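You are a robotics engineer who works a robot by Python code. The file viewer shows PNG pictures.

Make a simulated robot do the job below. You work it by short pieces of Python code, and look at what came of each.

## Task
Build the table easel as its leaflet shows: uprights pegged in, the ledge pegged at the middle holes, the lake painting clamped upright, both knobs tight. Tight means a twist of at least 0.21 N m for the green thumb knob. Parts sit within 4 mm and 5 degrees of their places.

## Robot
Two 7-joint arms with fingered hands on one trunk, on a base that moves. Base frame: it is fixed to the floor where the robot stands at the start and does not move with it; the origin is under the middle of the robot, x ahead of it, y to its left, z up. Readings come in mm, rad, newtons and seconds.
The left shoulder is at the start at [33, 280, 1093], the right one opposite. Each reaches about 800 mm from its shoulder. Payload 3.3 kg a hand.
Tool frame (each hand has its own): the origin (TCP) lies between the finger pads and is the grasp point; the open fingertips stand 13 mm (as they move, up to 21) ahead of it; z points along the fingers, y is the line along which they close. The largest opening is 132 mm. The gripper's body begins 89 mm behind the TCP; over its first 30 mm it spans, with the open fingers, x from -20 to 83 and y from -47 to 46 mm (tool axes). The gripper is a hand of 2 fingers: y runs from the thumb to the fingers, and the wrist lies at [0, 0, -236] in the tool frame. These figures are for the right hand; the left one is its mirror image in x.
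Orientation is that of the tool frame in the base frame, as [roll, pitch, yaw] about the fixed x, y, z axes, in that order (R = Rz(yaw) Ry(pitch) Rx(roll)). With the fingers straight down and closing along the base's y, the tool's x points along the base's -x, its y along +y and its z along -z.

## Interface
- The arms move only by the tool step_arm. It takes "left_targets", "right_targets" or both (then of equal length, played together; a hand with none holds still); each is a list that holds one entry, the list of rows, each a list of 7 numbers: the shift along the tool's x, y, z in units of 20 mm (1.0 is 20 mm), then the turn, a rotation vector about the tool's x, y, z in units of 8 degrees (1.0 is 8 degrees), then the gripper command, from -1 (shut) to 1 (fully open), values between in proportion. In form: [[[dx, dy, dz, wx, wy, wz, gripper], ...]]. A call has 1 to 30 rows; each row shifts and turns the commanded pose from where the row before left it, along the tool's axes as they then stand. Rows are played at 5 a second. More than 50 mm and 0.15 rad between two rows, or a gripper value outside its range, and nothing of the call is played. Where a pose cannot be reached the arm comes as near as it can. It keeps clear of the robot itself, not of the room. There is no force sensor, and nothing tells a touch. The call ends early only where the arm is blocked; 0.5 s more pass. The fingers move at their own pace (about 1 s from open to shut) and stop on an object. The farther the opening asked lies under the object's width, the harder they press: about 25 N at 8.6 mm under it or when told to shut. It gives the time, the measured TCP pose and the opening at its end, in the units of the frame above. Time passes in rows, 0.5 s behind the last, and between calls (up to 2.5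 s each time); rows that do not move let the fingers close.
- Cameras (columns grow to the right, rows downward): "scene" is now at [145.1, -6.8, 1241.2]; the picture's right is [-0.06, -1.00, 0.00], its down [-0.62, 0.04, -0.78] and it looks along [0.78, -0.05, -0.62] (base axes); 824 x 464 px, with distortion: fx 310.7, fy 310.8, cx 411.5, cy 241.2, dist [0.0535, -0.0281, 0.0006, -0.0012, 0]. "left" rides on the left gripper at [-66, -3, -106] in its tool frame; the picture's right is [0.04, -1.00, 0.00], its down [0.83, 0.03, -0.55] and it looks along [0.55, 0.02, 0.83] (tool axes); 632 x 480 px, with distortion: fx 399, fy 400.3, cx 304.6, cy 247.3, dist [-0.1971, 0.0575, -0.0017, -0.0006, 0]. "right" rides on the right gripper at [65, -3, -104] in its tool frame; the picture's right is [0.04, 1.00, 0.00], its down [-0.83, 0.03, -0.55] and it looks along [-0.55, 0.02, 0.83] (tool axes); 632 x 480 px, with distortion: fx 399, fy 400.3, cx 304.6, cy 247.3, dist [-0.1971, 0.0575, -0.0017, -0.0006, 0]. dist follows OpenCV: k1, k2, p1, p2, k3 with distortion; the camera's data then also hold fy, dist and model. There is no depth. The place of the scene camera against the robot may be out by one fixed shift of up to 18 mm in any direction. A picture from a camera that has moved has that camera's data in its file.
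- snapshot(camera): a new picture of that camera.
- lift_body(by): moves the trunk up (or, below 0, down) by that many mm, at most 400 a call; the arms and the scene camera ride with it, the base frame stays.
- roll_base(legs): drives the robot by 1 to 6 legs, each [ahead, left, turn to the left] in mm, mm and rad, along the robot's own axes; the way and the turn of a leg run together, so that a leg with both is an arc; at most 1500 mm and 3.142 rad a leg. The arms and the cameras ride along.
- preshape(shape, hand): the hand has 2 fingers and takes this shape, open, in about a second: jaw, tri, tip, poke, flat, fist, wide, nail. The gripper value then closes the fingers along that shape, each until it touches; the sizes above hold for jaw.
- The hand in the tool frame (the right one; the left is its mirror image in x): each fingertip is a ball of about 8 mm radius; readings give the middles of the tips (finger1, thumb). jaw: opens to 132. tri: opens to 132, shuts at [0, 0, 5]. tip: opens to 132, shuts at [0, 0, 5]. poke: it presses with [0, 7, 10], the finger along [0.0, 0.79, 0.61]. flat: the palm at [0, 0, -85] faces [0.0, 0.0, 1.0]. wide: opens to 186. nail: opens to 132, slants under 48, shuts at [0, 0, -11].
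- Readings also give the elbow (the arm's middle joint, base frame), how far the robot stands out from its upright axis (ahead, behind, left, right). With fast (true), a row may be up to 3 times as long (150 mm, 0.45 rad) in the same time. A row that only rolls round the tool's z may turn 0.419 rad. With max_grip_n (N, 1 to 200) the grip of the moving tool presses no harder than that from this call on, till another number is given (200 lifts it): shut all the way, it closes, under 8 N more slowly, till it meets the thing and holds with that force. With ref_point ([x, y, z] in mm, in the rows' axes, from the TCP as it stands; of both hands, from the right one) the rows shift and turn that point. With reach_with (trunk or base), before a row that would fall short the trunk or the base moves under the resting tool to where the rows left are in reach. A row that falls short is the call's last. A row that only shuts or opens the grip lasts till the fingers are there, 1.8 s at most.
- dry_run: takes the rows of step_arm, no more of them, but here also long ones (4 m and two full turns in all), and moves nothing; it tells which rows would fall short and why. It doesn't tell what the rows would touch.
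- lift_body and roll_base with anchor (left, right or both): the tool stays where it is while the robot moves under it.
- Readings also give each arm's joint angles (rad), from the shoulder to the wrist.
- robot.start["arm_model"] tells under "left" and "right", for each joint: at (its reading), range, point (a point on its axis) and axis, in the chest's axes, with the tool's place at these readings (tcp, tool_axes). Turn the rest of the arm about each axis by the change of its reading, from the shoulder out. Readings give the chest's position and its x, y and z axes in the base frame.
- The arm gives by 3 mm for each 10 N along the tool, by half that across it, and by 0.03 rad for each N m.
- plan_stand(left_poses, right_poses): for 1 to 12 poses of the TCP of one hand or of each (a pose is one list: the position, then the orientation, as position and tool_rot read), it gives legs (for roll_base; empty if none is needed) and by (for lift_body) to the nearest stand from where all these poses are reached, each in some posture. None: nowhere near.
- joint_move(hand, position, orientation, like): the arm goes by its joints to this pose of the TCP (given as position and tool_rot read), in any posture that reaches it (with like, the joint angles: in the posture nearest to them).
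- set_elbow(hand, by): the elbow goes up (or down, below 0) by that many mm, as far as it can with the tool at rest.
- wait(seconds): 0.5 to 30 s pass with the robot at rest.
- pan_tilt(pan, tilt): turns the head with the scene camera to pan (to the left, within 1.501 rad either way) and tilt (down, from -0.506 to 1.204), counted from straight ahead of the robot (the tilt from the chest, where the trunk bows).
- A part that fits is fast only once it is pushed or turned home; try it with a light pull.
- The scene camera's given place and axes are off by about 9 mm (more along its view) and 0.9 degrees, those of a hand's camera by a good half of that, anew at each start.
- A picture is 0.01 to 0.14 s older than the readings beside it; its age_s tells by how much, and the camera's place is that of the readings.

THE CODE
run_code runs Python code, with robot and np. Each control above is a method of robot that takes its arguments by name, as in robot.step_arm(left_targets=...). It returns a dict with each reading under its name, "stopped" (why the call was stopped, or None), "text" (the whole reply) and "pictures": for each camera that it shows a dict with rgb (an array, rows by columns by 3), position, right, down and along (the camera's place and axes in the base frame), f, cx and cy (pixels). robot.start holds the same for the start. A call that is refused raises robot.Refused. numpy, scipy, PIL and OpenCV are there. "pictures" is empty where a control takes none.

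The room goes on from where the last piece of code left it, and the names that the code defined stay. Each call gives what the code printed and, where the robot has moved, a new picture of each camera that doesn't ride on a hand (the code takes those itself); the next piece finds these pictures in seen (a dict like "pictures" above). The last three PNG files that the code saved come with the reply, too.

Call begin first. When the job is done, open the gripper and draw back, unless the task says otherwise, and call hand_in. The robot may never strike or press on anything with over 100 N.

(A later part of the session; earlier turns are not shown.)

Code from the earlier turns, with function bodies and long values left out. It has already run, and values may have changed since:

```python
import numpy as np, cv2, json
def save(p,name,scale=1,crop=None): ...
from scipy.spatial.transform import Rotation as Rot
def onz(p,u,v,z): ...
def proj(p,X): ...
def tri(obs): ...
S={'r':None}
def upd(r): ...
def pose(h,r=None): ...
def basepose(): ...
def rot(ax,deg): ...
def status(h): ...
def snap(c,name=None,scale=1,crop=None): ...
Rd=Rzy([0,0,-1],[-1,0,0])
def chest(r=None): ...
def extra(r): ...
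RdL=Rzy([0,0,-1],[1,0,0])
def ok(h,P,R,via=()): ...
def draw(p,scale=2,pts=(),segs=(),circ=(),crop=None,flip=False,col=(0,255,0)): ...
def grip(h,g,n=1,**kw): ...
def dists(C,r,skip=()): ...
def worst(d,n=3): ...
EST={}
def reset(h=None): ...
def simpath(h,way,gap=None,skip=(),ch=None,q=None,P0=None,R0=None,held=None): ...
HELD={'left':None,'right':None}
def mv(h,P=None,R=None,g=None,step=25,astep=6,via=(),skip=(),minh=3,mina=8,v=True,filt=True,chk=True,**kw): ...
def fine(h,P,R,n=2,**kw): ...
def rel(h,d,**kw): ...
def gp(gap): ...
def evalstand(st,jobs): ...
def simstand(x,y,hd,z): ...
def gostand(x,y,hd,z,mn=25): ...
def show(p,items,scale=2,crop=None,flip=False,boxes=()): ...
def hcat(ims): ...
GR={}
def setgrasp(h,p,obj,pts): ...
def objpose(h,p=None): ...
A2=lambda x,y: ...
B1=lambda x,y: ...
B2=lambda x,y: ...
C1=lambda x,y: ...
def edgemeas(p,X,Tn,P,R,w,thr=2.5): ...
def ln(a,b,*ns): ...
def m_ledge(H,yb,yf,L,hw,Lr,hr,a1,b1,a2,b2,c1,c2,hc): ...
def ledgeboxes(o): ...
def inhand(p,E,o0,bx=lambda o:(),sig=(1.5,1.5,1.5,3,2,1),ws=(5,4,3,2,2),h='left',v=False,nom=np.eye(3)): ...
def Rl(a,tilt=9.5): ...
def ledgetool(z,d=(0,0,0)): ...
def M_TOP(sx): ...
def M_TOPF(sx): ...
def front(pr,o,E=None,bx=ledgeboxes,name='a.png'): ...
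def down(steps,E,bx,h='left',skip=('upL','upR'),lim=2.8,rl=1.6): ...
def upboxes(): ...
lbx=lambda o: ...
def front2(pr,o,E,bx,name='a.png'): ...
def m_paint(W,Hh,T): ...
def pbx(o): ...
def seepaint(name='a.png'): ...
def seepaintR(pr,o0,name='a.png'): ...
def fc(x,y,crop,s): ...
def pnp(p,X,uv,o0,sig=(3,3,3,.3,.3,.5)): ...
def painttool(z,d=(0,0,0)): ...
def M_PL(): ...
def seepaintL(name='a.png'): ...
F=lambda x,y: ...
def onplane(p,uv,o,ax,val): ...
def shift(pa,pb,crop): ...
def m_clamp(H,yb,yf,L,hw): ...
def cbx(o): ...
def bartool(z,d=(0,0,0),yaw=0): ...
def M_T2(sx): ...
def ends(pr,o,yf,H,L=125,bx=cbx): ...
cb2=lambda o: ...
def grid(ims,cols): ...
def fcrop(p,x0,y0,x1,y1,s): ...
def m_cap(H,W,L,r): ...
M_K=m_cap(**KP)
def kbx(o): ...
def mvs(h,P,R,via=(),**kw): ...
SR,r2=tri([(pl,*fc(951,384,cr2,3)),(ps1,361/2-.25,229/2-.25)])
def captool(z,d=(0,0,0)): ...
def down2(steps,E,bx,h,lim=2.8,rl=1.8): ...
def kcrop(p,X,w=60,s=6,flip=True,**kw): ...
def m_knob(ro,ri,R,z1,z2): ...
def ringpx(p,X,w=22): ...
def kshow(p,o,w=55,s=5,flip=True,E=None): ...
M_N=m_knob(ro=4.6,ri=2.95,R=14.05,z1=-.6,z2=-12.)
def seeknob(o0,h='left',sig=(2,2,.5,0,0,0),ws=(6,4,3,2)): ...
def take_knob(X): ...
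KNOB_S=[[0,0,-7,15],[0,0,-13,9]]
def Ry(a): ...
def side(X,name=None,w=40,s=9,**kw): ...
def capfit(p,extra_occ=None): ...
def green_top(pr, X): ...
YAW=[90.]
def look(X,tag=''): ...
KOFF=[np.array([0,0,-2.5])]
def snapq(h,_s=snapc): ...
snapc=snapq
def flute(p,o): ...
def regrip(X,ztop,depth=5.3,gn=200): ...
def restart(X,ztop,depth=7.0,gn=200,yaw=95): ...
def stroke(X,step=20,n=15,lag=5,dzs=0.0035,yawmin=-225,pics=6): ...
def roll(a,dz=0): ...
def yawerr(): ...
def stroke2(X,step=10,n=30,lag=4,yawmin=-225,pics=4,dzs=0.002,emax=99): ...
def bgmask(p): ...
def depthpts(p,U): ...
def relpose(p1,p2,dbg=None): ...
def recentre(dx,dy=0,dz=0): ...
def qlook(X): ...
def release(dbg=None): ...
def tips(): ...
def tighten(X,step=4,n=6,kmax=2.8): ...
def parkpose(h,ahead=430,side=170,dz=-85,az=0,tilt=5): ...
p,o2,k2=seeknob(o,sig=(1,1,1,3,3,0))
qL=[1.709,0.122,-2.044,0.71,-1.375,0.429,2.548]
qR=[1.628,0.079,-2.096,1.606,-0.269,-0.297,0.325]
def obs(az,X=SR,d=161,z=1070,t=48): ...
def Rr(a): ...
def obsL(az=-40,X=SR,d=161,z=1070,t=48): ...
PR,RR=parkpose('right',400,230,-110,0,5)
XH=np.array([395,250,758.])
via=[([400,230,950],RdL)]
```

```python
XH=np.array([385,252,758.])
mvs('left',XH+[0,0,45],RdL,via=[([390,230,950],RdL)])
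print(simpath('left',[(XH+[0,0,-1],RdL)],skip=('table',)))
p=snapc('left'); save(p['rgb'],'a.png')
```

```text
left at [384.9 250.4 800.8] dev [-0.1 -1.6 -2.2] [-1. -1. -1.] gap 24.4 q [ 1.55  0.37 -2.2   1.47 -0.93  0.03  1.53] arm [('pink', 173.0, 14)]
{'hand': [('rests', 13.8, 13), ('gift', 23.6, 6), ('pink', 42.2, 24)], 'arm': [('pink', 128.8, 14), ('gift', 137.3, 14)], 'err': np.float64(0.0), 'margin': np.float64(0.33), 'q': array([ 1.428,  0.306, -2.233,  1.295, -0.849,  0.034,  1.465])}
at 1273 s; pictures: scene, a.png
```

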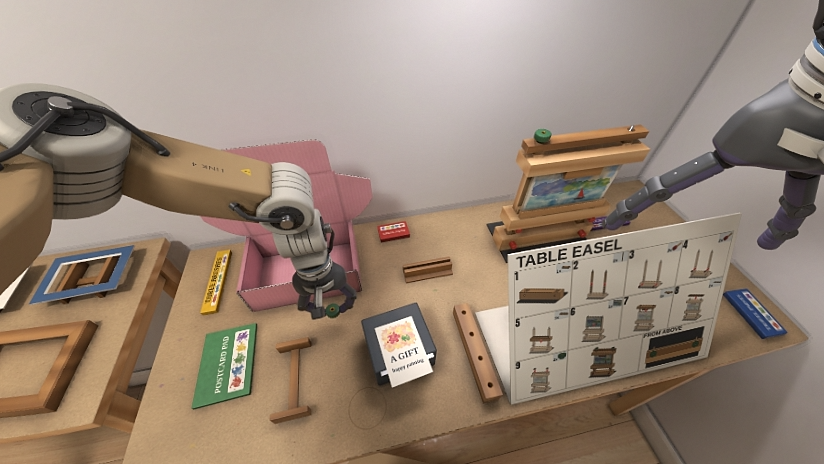

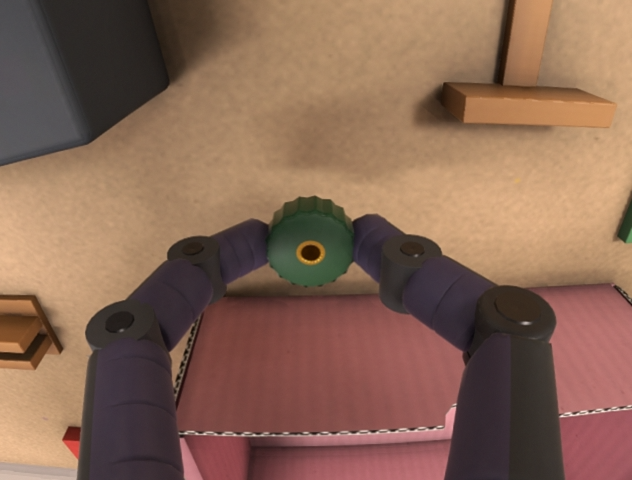

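```python
XH=np.array([388,258,758.])
fine('left',[XH[0],XH[1],764],RdL,n=1,step=10,skip=('table',))
mv('left',[XH[0],XH[1],755.5],RdL,step=3,chk=False)
grip('left',gp(37),n=2); HELD['left']=None
p,o,k=seeknob((np.array([XH[0],XH[1],757.3]),np.eye(3)),sig=(2,2,1,0,0,0)); XH=o[0].copy()
rel('left',[0,0,50],filt=False,chk=False,step=10)
p=snapc('left'); save(p['rgb'],'a.png')
PL,RL=parkpose('left',430,200,-125,0,8); mvs('left',PL,RL,via=[([390,230,950],RdL)])
print(simstand(335,-215,114,1250))
```

```text
left at [386.5 260.7 764. ] dev [-1.5  2.7  0. ] [ 1. -3.  1.] gap 24.4 q [ 1.45  0.32 -2.22  1.3  -0.87  0.04  1.46] arm [('pink', 136.2, 14)]
left at [388.2 257.8 756.3] dev [ 0.2 -0.2  0.8] [-0.  5.  1.] gap 24.5 q [ 1.4   0.3  -2.18  1.25 -0.89  0.03  1.43] arm [('pink', 128.0, 14)]
knob top [389.3 259.2 758.1] in tool from ball [ 0.07 -0.57 -6.29] axis [ 0.001 -0.007 -1.   ]
left at [389.2 259.4 806. ] dev [1.1 1.4 0.3] [2. 3. 1.] gap 38.0 q [ 1.52  0.36 -2.13  1.41 -0.99  0.02  1.48] arm [('pink', 175.0, 14)]
left at [ 430.5  260.2 1131.2] dev [2.3 1.6 1.2] [-5. -2.  4.] gap 38.0 q [ 2.37  0.32 -2.08  1.66 -1.24  0.58  1.28] arm [('lamp', 146.3, 13)]
[('r:lamp', 101.2, 47), ('r:leaf', 123.7, 9), ('l:lamp', 149.3, 47), ('r:gusL', 167.9, 9)]
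at 1283 s; pictures: scene, a.png
```

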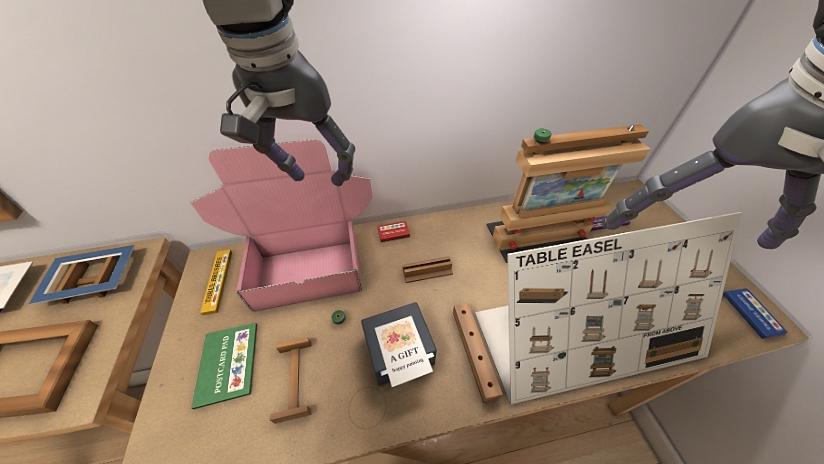

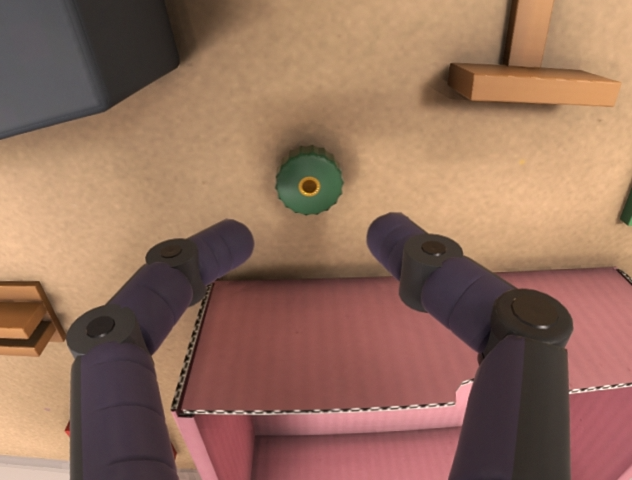

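```python
gostand(335,-215,114,1250)
grip('right',gp(40),n=1); status('right')
via=[([388,230,950],Rd)]
print(simpath('right',via+[(XH+[0,0,-1],Rd)],skip=('table',)))
mvs('right',XH+[0,0,50],Rd,via=via)
p,o,k=seeknob((XH,np.eye(3)),h='right',sig=(8,8,.5,0,0,0),ws=(14,8,5,3,2))
save(hcat([p['rgb'],kshow(p,o,w=48,s=5)]),'a.png')
```

```text
[('r:lamp', 101.2, 47), ('r:leaf', 123.7, 9), ('l:lamp', 149.3, 47), ('r:gusL', 167.9, 9)]
base (array([ 336.052, -213.755]), np.float64(114.52519071748692)) chest [ 330.629 -206.787 1252.7  ]
L [ -23.761   98.629 1129.4  ] R [ 381.697  246.76  1143.   ]
right P [ 383.7  246.3 1141.8] z [-0.031  0.077 -0.997] y [-0.913 -0.408 -0.003] gap 37.5 q [2.457, 0.428, -2.124, 1.777, -1.253, 0.649, 1.257] elb [ 593.  133. 1453.]
{'hand': [('rests', 12.9, 3), ('gift', 26.8, 13), ('pink', 37.0, 24)], 'arm': [('lamp', 103.6, 7), ('pink', 126.2, 14)], 'err': np.float64(0.0), 'margin': np.float64(0.21), 'q': array([ 1.482,  0.291, -2.354,  1.315, -0.758,  0.089,  1.527])}
right at [389.4 258.9 806.4] dev [ 0.1 -0.3 -1.7] [-2.  3.  2.] gap 41.0 q [ 1.58  0.39 -2.22  1.48 -0.91  0.04  1.54] arm [('pink', 175.8, 14)]
knob top [388.3 259.9 758.2] in tool from ball [-0.14  1.38 42.8 ] axis [ 0.002  0.004 -1.   ]
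at 1292 s; pictures: scene, a.png
```

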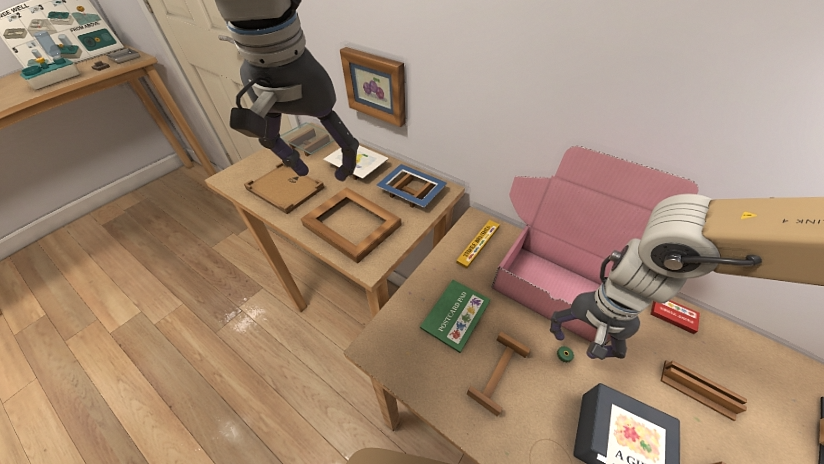

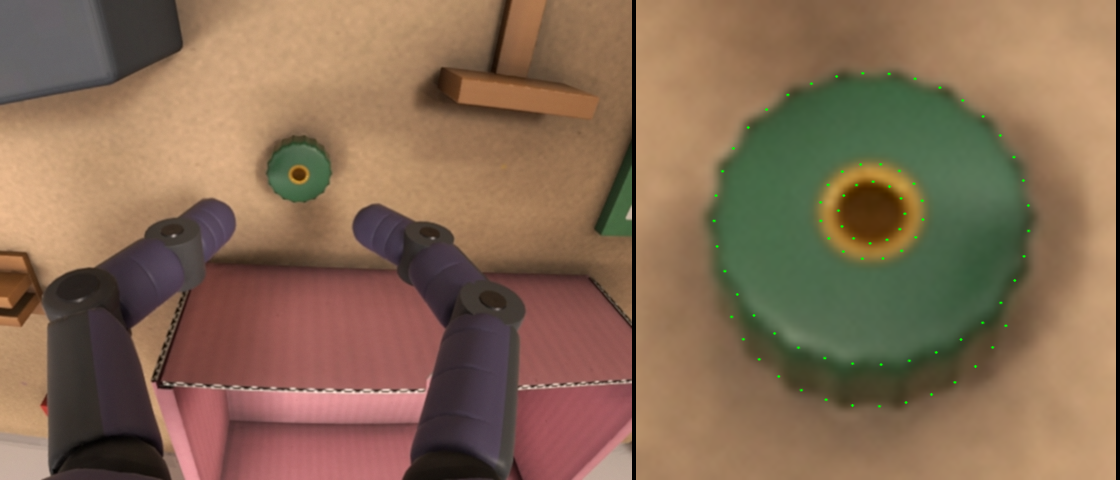

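```python
H='right'; O='left'
fine(H,[o[0][0],o[0][1],769],Rd,n=1,step=12)
for dz in (-8,-4):
    p,o,k=seeknob((np.r_[o[0][:2],757.5],np.eye(3)),h=H); R=EST[H][1]
    rel(H,R@[k[0],k[1],0]*.8+[0,0,dz],filt=False,chk=False,v=False,step=4)
for i in range(5):
    p,o,k=seeknob((o[0],np.eye(3)),h=H,sig=(2,2,1,0,0,0))
    if abs(k[0])<.45 and abs(k[1])<.5 and abs(k[2]+6.5)<.8: break
    rel(H,EST[H][1]@[k[0],k[1],k[2]+6.5]*.6,filt=False,chk=False,v=False,step=4)
status(H); save(hcat([p['rgb'],kshow(p,o,w=64,s=3)]),'a.png')
```

```text
right at [386.5 259.2 770.3] dev [-1.8 -0.6  1.3] [ 1. -4. -1.] gap 41.0 q [ 1.48  0.34 -2.24  1.36 -0.87  0.03  1.49] arm [('pink', 140.3, 14)]
knob top [388.6 259.4 757.6] in tool from ball [-0.28 -1.05  6.7 ] axis [-0.001 -0.004 -1.   ]
knob top [388.9 260.2 757.9] in tool from ball [-0.54  0.09 -0.21] axis [-0.    -0.004 -1.   ]
knob top [387.5 259.9 757.9] in tool from ball [ 0.35 -0.23 -5.69] axis [-0.001 -0.005 -1.   ]
knob top [387.3 259.7 758. ] in tool from ball [ 0.6   0.18 -5.9 ] axis [-0.001 -0.005 -1.   ]
knob top [389.2 259.2 757.7] in tool from ball [ 0.23  0.97 -6.63] axis [ 0.001 -0.004 -1.   ]
knob top [388.4 259.9 757.6] in tool from ball [-0.01  0.25 -7.42] axis [-0.    -0.005 -1.   ]
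knob top [388.2 259.7 757.9] in tool from ball [ 0.45 -0.92 -6.72] axis [-0.001 -0.005 -1.   ]
right P [388.3 260.9 757.5] z [ 0.004  0.001 -1.   ] y [-1.     0.001 -0.004] gap 41.0 q [1.429, 0.34, -2.197, 1.311, -0.881, 0.014, 1.452] elb [ 535.  205. 1194.]
at 1299 s; pictures: scene, a.png
```

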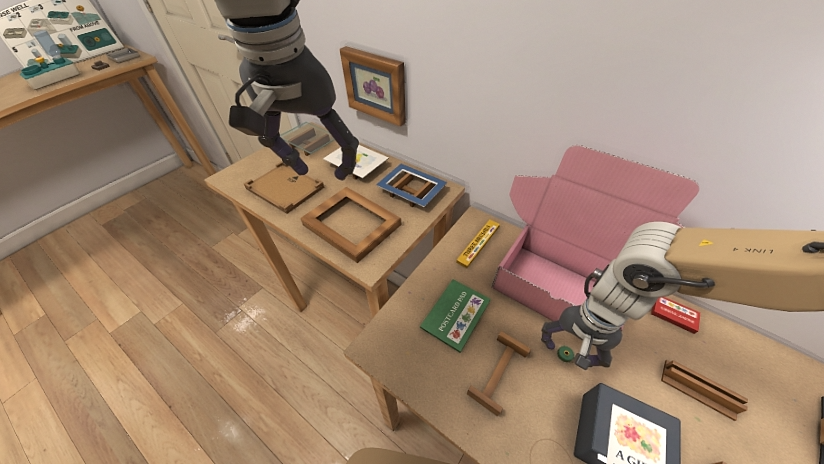

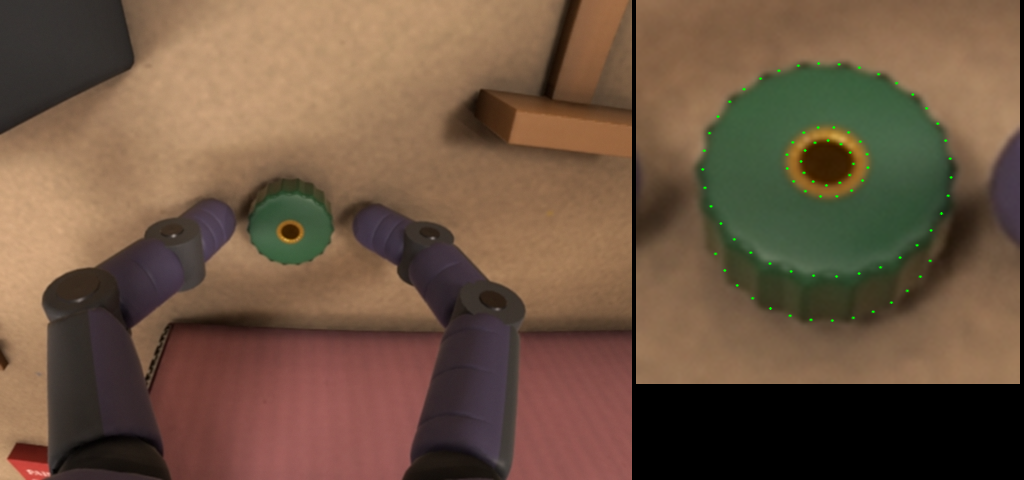

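```python
print('gap',grip(H,-1,n=2,max_grip_n=200))
rel(H,[0,0,25],filt=False,chk=False,v=False,step=8)
P,R=pose(H); p,o,k=seeknob((P+R@(k+[0,0,5]),np.eye(3)),h=H,sig=(2,2,2,0,0,0)); p,o2,k2=seeknob(o,h=H,sig=(1,1,1,3,3,0))
setgrasp(H,p,o,KNOB_S); status(H); print(S['r']['right_fingertips'])
save(hcat([p['rgb'],kshow(p,o,w=64,s=4),kshow(p,o2,w=64,s=4)]),'a.png')
```

```text
gap 24.8
knob top [386.8 258.3 782.4] in tool from ball [-0.55  1.33 -6.4 ] axis [-0.    -0.004 -1.   ]
knob top [386.8 258.3 782.3] in tool from ball [-0.6   1.35 -6.27] axis [-0.004  0.014 -1.   ]
grasp [-0.5  1.3 -1.4] ball centre in part [ 1.4 -0.5 -6.4]
right P [387.9 258.3 783. ] z [ 0.004  0.001 -1.   ] y [-1.     0.001 -0.004] gap 24.7 q [1.487, 0.379, -2.171, 1.401, -0.932, 0.005, 1.482] elb [ 545.  208. 1209.]
[[-0.2, 20.1, 4.6], [0.1, -18.4, 4.0]]
at 1301 s; pictures: scene, a.png
```

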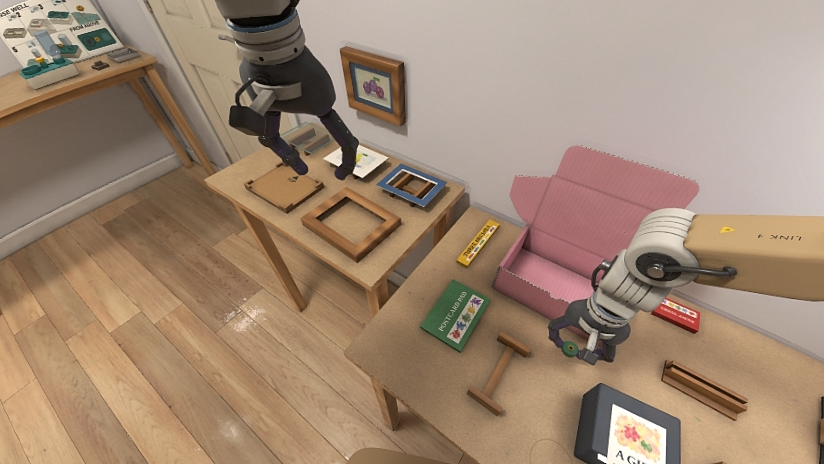

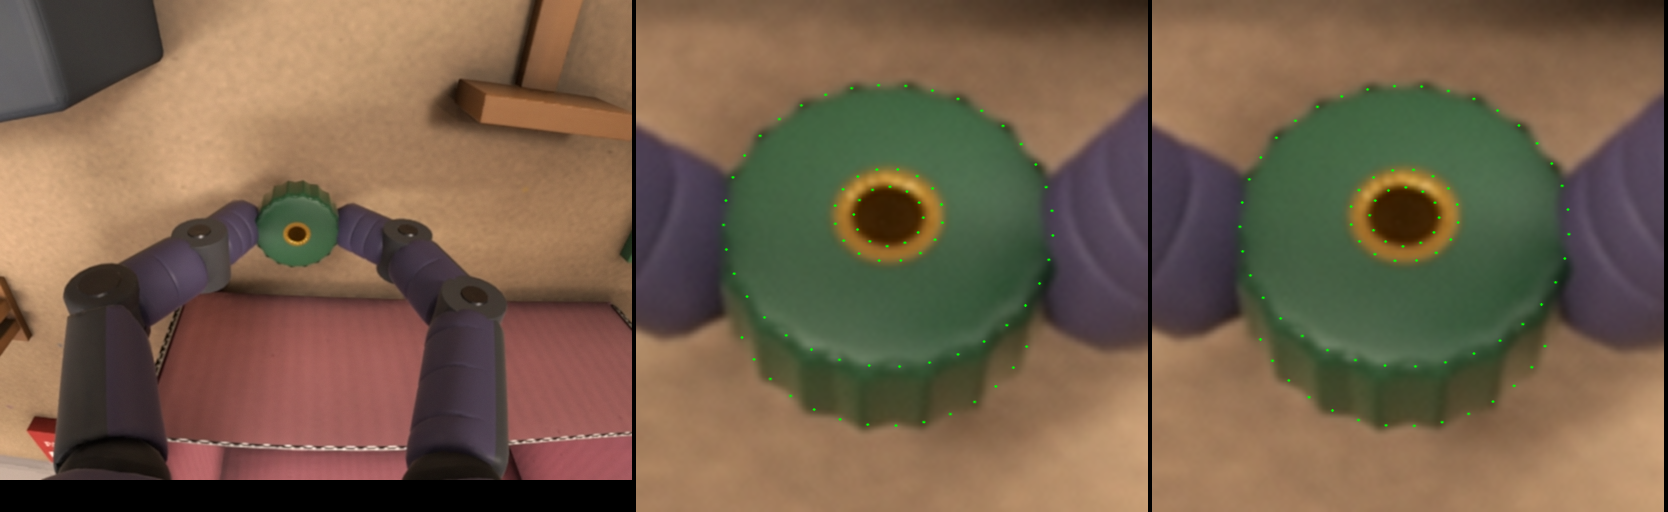

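```python
PR,RR=parkpose('right',430,190,-125,0,8); mvs('right',PR,RR,via=[([388,230,950],Rd)])
PL,RL=parkpose('left',400,130,-110,-20,5); mvs('left',PL,RL,g=1)
print(simstand(985,-194,110,1250))
```

```text
right at [ 331.3  256.  1123.6] dev [-0.4 -0.3 -2.2] [ 0.  7. -4.] gap 24.7 q [ 2.35  0.32 -2.07  1.69 -1.21  0.55  1.32] arm [('lamp', 108.9, 7)]
left at [  54.6   96.7 1145. ] dev [1.8 0.  1.2] [-1.  2. -6.] gap 132.1 q [ 2.4   0.15 -2.    1.62 -1.23  0.7   1.08] arm [('wall', 426.8, 14)]
[('r:wallR', 68.6, 36), ('r:lamp', 96.0, 48), ('r:knobL', 96.0, 34), ('r:cap', 97.6, 34)]
at 1307 s; pictures: scene
```

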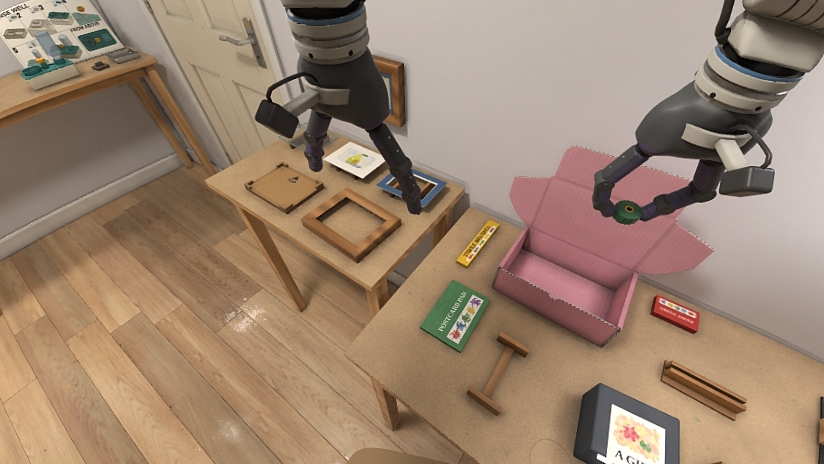

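```python
gostand(975,-205,110,1250)
b,hd=basepose()
if np.hypot(*(b-[985,-194]))>6 or abs(hd-110)>1.5: gostand(985,-195,110,1250)
```

```text
[('r:wallR', 78.6, 36), ('r:lamp', 102.8, 48), ('r:knobL', 103.2, 34), ('r:clamp', 104.7, 34)]
base (array([ 964.887, -205.751]), np.float64(109.82693679741416)) chest [ 964.389 -201.575 1252.8  ]
L [ 709.238  122.708 1145.4  ] R [1000.501  258.832 1124.2  ]
[('r:wallR', 68.6, 36), ('r:cap', 99.0, 34), ('r:clamp', 99.1, 34), ('r:studR', 102.3, 34)]
base (array([ 986.604, -196.487]), np.float64(110.0561199154665)) chest [ 984.122 -189.923 1254.2  ]
L [ 731.394  134.598 1144.6  ] R [1020.667  270.023 1124.   ]
at 1313 s; pictures: scene
```

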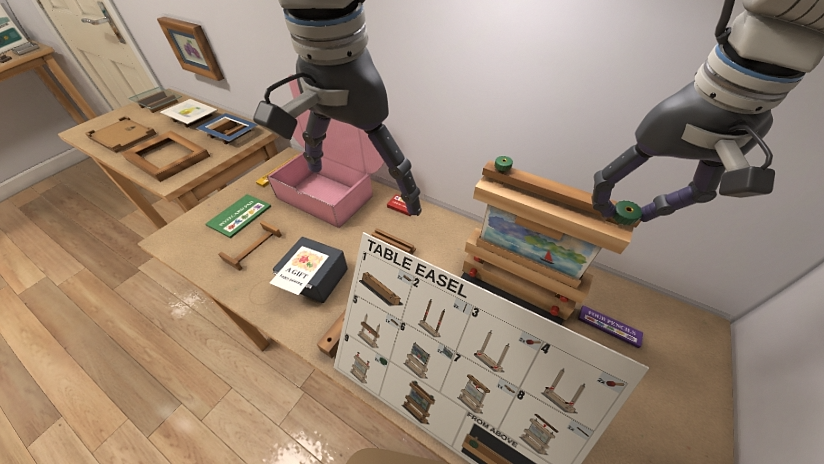

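```python
r=upd(robot.lift_body(by=122,anchor='both')); extra(r); reset(); status('left'); status('right'); print(chest()[0])
PO,RO=obsL()
viaL=[(PO+[-20,-20,50],RO)]
print(ok('left',PO,RO,via=viaL)[1][:200]); print(simpath('left',viaL+[(PO,RO)]))
Ph=np.array([1032,371.3,1112])
print(ok('right',Ph,Rr(0))[1][:200]); print(simpath('right',[(Ph,Rr(0)),(Ph,Rr(90)),(Ph-[0,0,40],Rr(160)),(Ph-[0,0,44],Rr(220))],skip=('studR',)))
```

```text
left P [ 731.1  133.7 1144.1] z [-0.03   0.08  -0.996] y [ 1.    -0.003 -0.03 ] gap 132.1 q [2.119, 0.164, -2.063, 1.763, -1.084, 0.367, 1.225] elb [ 608.  -41. 1516.]
right P [1020.3  269.5 1124. ] z [-0.053  0.13  -0.99 ] y [-0.941 -0.339  0.006] gap 24.6 q [2.082, 0.333, -2.143, 1.791, -1.059, 0.243, 1.422] elb [1224.  179. 1502.]
[ 984.842 -191.243 1374.9  ]
every row is in reach
left fingertips at the last pose, as now bent (base frame): [[1468.0, -175.0, 1068.0], [1405.0, -40.0, 1068.0]]
{'hand': [('clamp', 46.3, 9), ('knobL', 51.7, 9), ('cap', 53.9, 9)], 'arm': [('leaf', 175.6, 14), ('lamp', 177.9, 13)], 'err': np.float64(0.0), 'margin': np.float64(0.42), 'q': array([ 1.642,  0.063, -2.121,  1.615, -0.261, -0.33 ,  0.383])}
every row is in reach
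right fingertips at the last pose, as now bent (base frame): [[1564.0, -37.0, 1107.0], [1600.0, -53.0, 1108.0]]
{'hand': [('cap', 4.4, 0), ('upR', 19.4, 0), ('clamp', 30.1, 0)], 'arm': [('lamp', 66.2, 12), ('wallR', 67.2, 0)], 'err': np.float64(0.0), 'margin': np.float64(0.0), 'q': array([ 1.861,  0.068, -2.566,  0.978, -0.823,  0.747, -2.433])}
at 1315 s; pictures: scene
```

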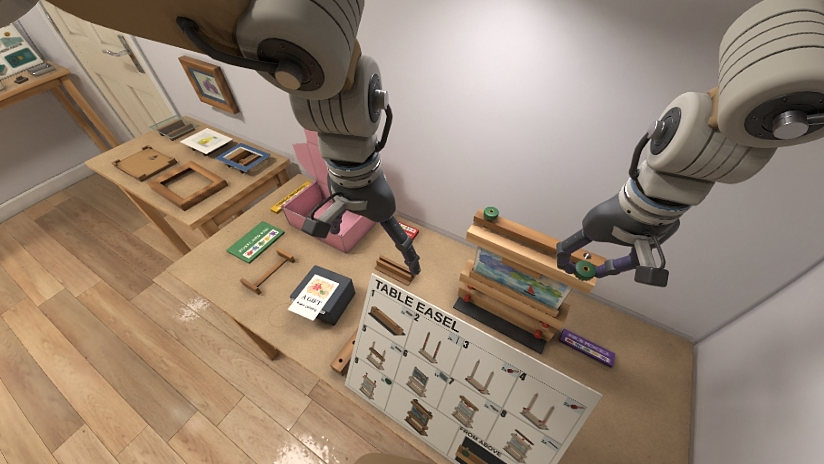

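```python
mvs('right',Ph,Rr(0)); mvs('left',PO,RO,via=viaL)
pl=snapc('left'); pr=snapc('right')
save(hcat([draw(pl,1,pts=[SR]) if False else pl['rgb'],pr['rgb']]),'a.png')
save(hcat([kcrop(pl,SR+[0,0,15],w=60,s=5),kcrop(pr,SR,w=60,s=5)]),'b.png')
```

```text
right at [1031.3  373.  1114.1] dev [-0.7  1.7  2.1] [-1.  4. -0.] gap 24.6 q [ 1.9   0.1  -2.36  0.91 -1.14  0.7   1.19] arm [('lamp', 66.0, 12)]
left at [ 922.9  251.8 1072.3] dev [-1.3  0.2  2.3] [-3.  4.  0.] gap 132.1 q [ 1.66  0.07 -2.11  1.65 -0.29 -0.34  0.4 ] arm [('leaf', 180.7, 14)]
at 1321 s; pictures: scene, a.png, b.png
```

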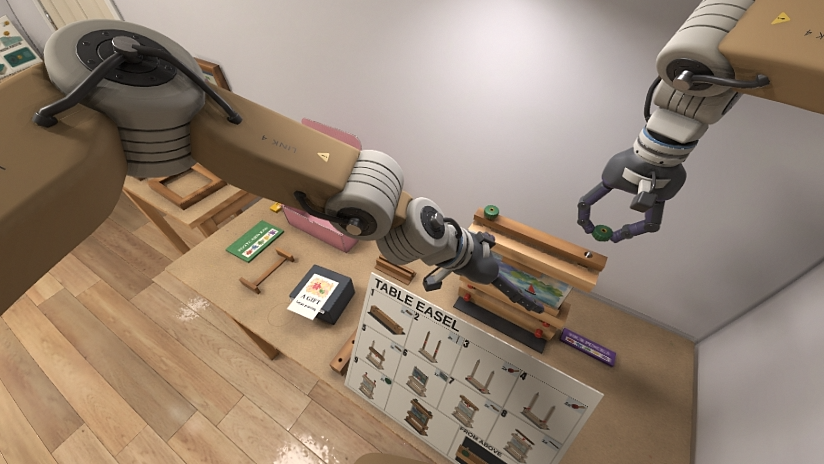

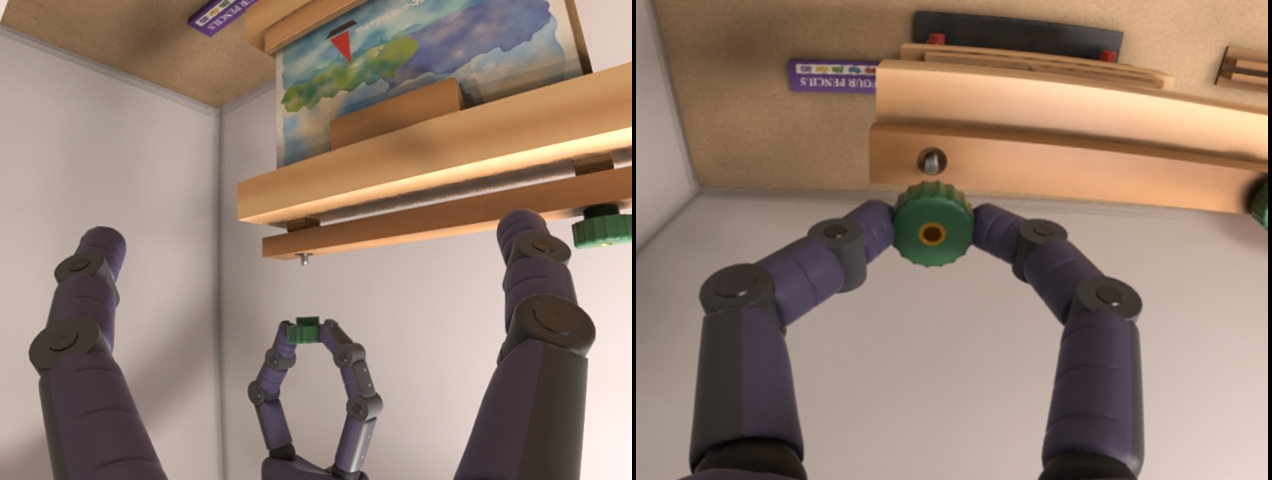

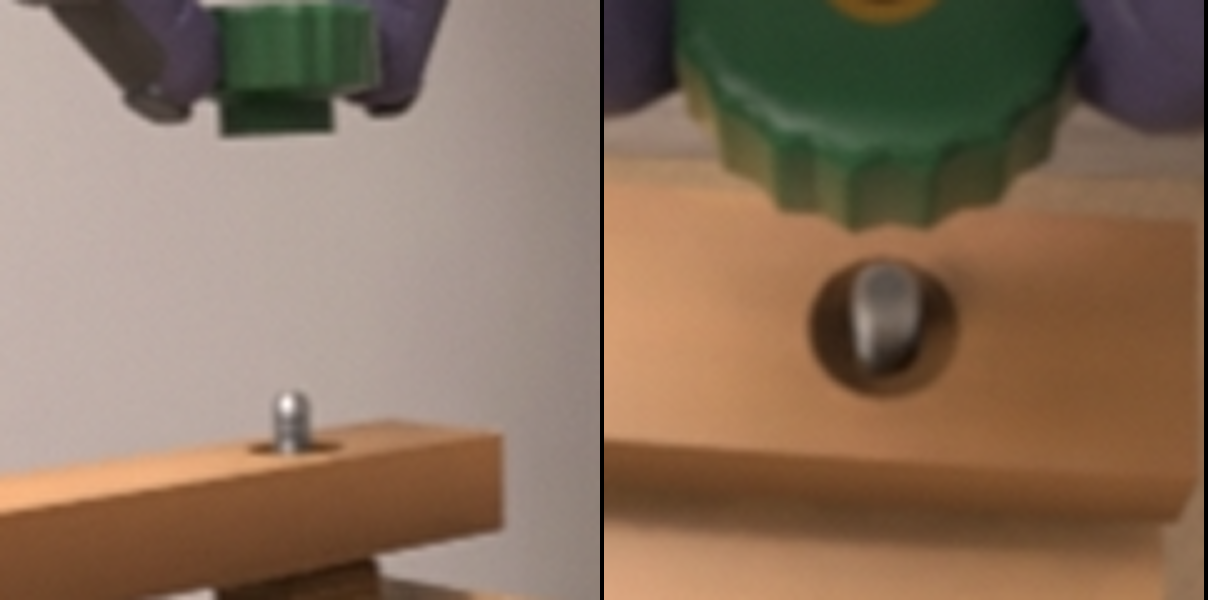

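```python
def uncrop(p,X,w,s,u,v):
    c=proj(p,X)[0]; x0,y0,x1,y1=int(c[0]-w),int(c[1]-w),int(c[0]+w),int(c[1]+w)
    return x0+((x1-x0)*s-1-u+.5)/s-.5, y0+((y1-y0)*s-1-v+.5)/s-.5
ul=uncrop(pl,SR+[0,0,15],60,5,291,392); ur=uncrop(pr,SR,60,5,283,283)
print(tri([(pl,*ul),(pr,*ur)]), onz(pr,*ur,1058.5))
print('hole',onz(pr,*uncrop(pr,SR,60,5,280,328),1050.3))
p,o,k=seeknob(objpose(H) if False else (pr['poses'][H][0]+pr['poses'][H][1]@GR[H][0],np.eye(3)),h=H,sig=(1,1,1,0,0,0))
print('collar bottom by left camera',tri([(pl,*uncrop(pl,SR+[0,0,15],60,5,277,135))]+[(pr,*proj(pr,o[0]-[0,0,18])[0])]))
cf,q=capfit(p,o[0]); print('cap',cf[0],Rot.from_matrix(cf[1]).as_euler('xyz',degrees=True))
save(show(q,[(M_K,*cf)],2),'a.png')
```

```text
(array([1030.953,  371.955, 1059.233]), [0.5, 0.5]) [1030.635  372.618 1058.5  ]
hole [1030.531  371.459 1050.3  ]
knob top [1029.3  372.5 1114.2] in tool from ball [-0.62  1.11 -6.32] axis [ 0.001  0.002 -1.   ]
collar bottom by left camera (array([1029.726,  371.85 , 1096.497]), [0.6, 0.6])
cap [ 935.977  375.359 1049.345] [ 0.262 -0.014 -2.066]
at 1321 s; pictures: a.png
```

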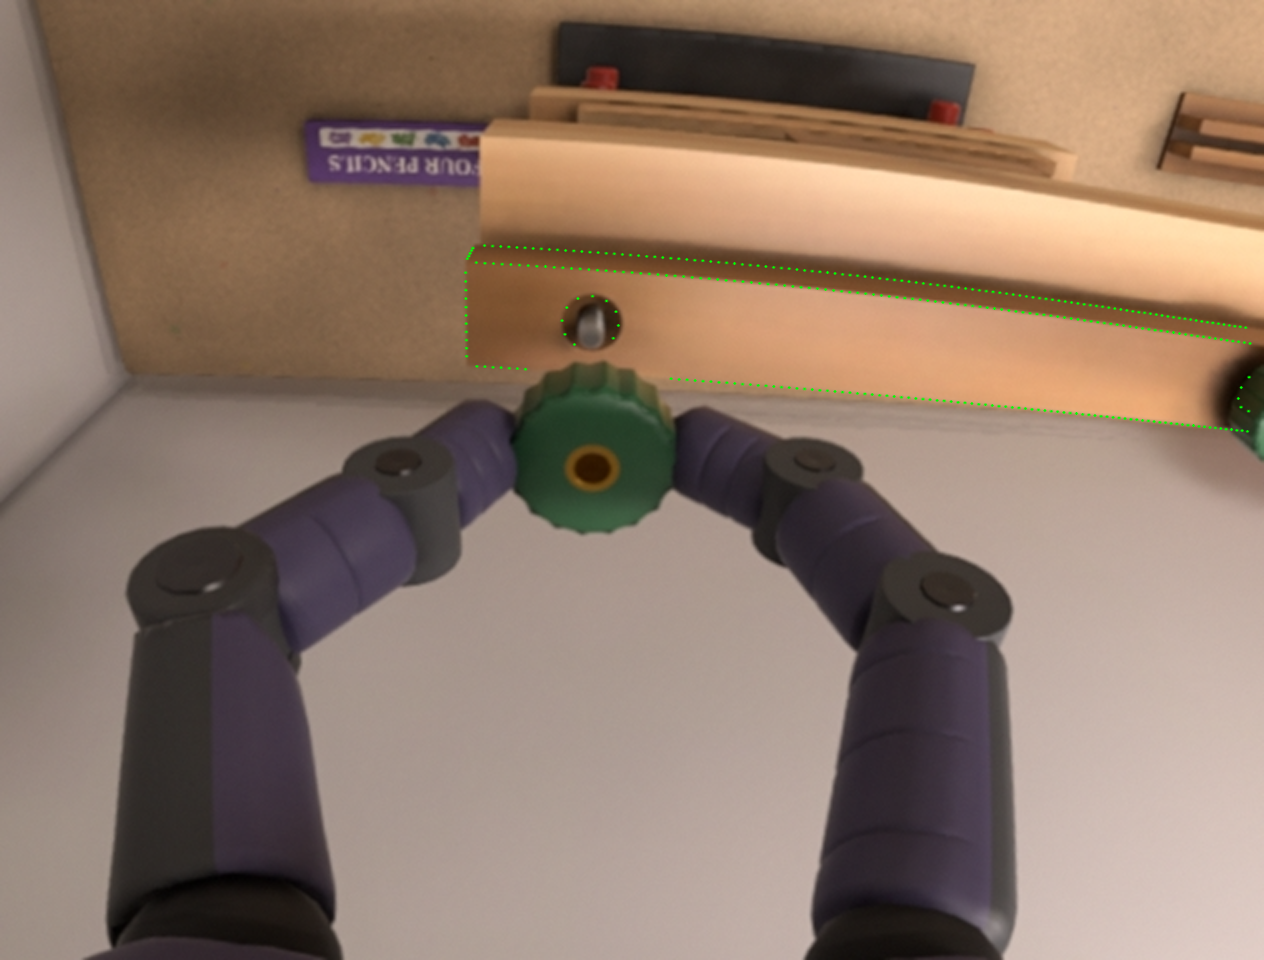

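```python
SR=np.array([1030.9,371.9,1059.]); SC=cf[1].T@(onz(pr,*ur,cf[0][2]+9.0)-cf[0]); print('stud in cap',SC)
KOFF[0]=k+[0,0,5]; YAW[0]=0.
def roll(a,dz=0,off=True):
    P,R=EST[H][:2]; YAW[0]+=a; n=max(1,int(np.ceil(abs(a)/30))); c=np.r_[KOFF[0][:2],0]*off; C=P+R@c
    way=[(C-rot('z',a*i/n)@R@c+[0,0,dz*i/n],rot('z',a*i/n)@R) for i in range(1,n+1)]
    return mv(H,*way[-1],via=way[:-1],filt=False,chk=False,v=False,astep=7.5)
kk=np.r_[KOFF[0][:2],0]
way=[(np.r_[SR[:2],1100]-Rr(a)@kk,Rr(a)) for a in (0,60,120,180,215)]+[(np.r_[SR[:2],1068]-Rr(215)@kk,Rr(215))]
print(ok(H,*way[-1],via=way[:-1])[1][:300])
mvs(H,*way[-2],via=way[:-2],astep=7.5); YAW[0]=215.
pr=snapc(H); save(pr['rgb'],'a.png')
```

```text
stud in cap [94.696  0.779  8.973]
every row is in reach
right fingertips at the last pose, as now bent (base frame): [[1601.0, -41.0, 1062.0], [1562.0, -48.0, 1062.0]]
right at [1030.   371.6 1098.6] dev [ 0.4 -0.2 -1.4] [-0. -5. -1.] gap 24.5 q [ 1.88  0.09 -2.4   0.92 -1.08  0.71 -2.52] arm [('wallR', 67.5, 0)]
at 1328 s; pictures: scene, a.png
```

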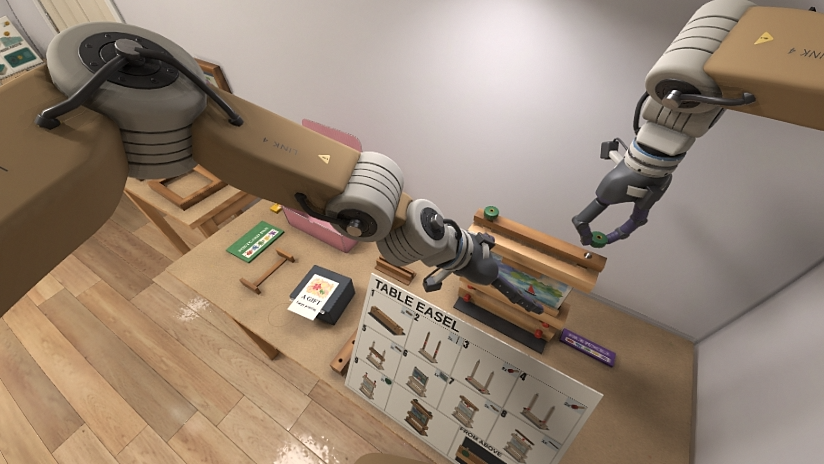

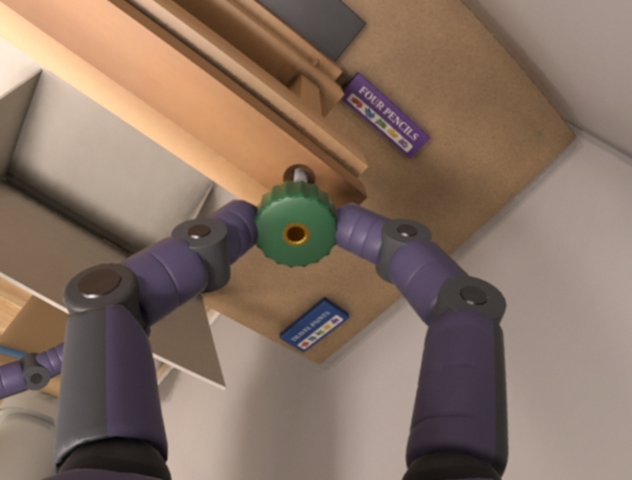

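```python
def align(name='a.png'):
    P,R=pose(H); p,o,k=seeknob((P+R@KOFF[0],np.eye(3)),h=H,sig=(1,1,1,0,0,0),ws=(4,3,2,2))
    cf,q=capfit(p,o[0]); st=cf[0]+cf[1]@SC
    print('cap',cf[0].round(1),Rot.from_matrix(cf[1]).as_euler('xyz',degrees=True).round(2),'stud',st.round(1),'knob-stud',(o[0]-[0,0,18]-st).round(2))
    pl=snapc(O); im=kcrop(pl,np.r_[SR[:2],1062],w=32,s=9)
    c=proj(p,o[0]-[0,0,12])[0]
    save(hcat([im,show(q,[(M_K,*cf),(M_N,*o)],3,flip=True,crop=(c[0]-130,c[1]-96,c[0]+130,c[1]+96))]),name); return pl,p,o,st
align('b.png')
mv(H,EST[H][0]*[1,1,0]+[0,0,1081.5],EST[H][1],chk=False,filt=False,step=5)
pl,p,o,st=align()
```

```text
knob top [1030.7  372.8 1099.6] in tool from ball [-0.68  1.09 -6.29] axis [-0.002  0.002 -1.   ]
cap [ 937.   375.4 1050.1] [ 0.43 -0.18 -2.16] stud [1031.6  372.5 1059.3] knob-stud [-0.86  0.31 22.27]
right at [1029.8  371.6 1081.1] dev [-0.2  0.  -0.4] [-1. -1. -2.] gap 24.9 q [ 1.85  0.09 -2.4   0.92 -1.06  0.68 -2.51] arm [('wallR', 67.4, 0)]
knob top [1030.2  371.3 1082.5] in tool from ball [-0.82 -0.04 -6.14] axis [-0.002  0.003 -1.   ]
cap [ 937.2  374.6 1050.1] [ 0.7  -0.11 -2.27] stud [1031.9  371.5 1059.3] knob-stud [-1.7  -0.14  5.23]
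at 1330 s; pictures: scene, b.png, a.png
```

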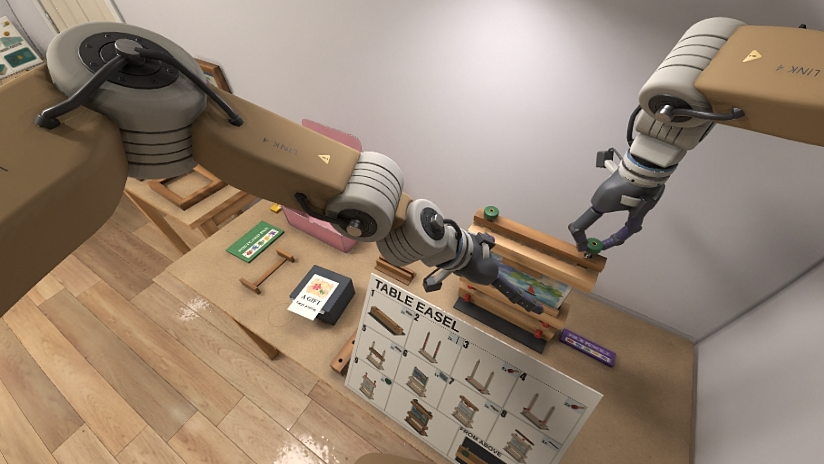

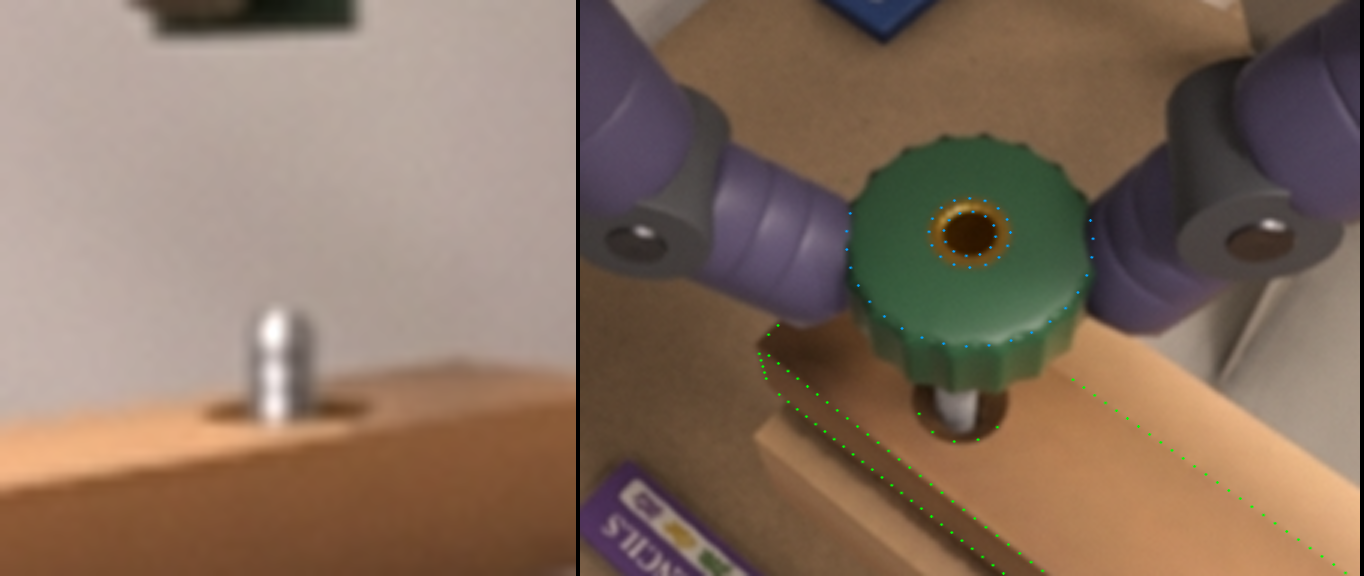

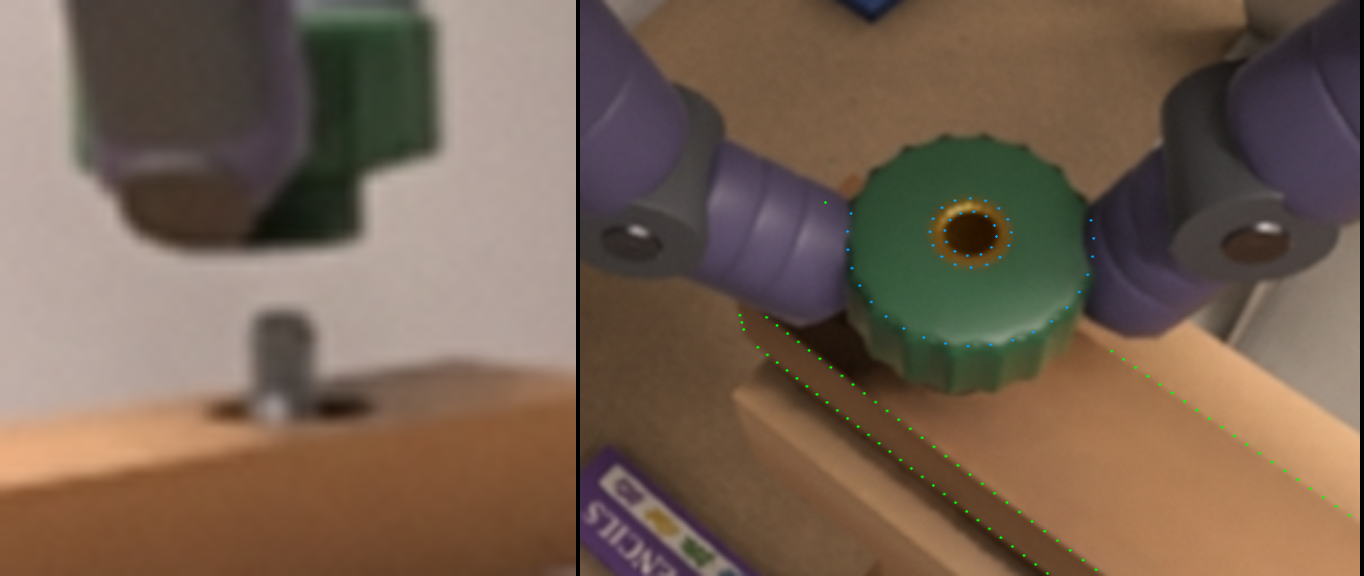

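```python
rel(H,[1.9,-.4,-2.5],chk=False,filt=False,step=3); pl,p,o,st=align()
```

```text
right at [1032.1  373.1 1076.6] dev [ 0.2  1.9 -2.4] [-2.  1. -2.] gap 24.9 q [ 1.84  0.1  -2.39  0.92 -1.05  0.67 -2.51] arm [('wallR', 67.3, 0)]
knob top [1032.1  372.4 1078.9] in tool from ball [-1.04 -0.06 -5.73] axis [-0.003  0.002 -1.   ]
cap [ 937.1  375.9 1049.6] [ 0.73 -0.13 -2.33] stud [1031.8  372.7 1058.8] knob-stud [ 0.31 -0.3   2.19]
at 1330 s; pictures: scene, a.png
```

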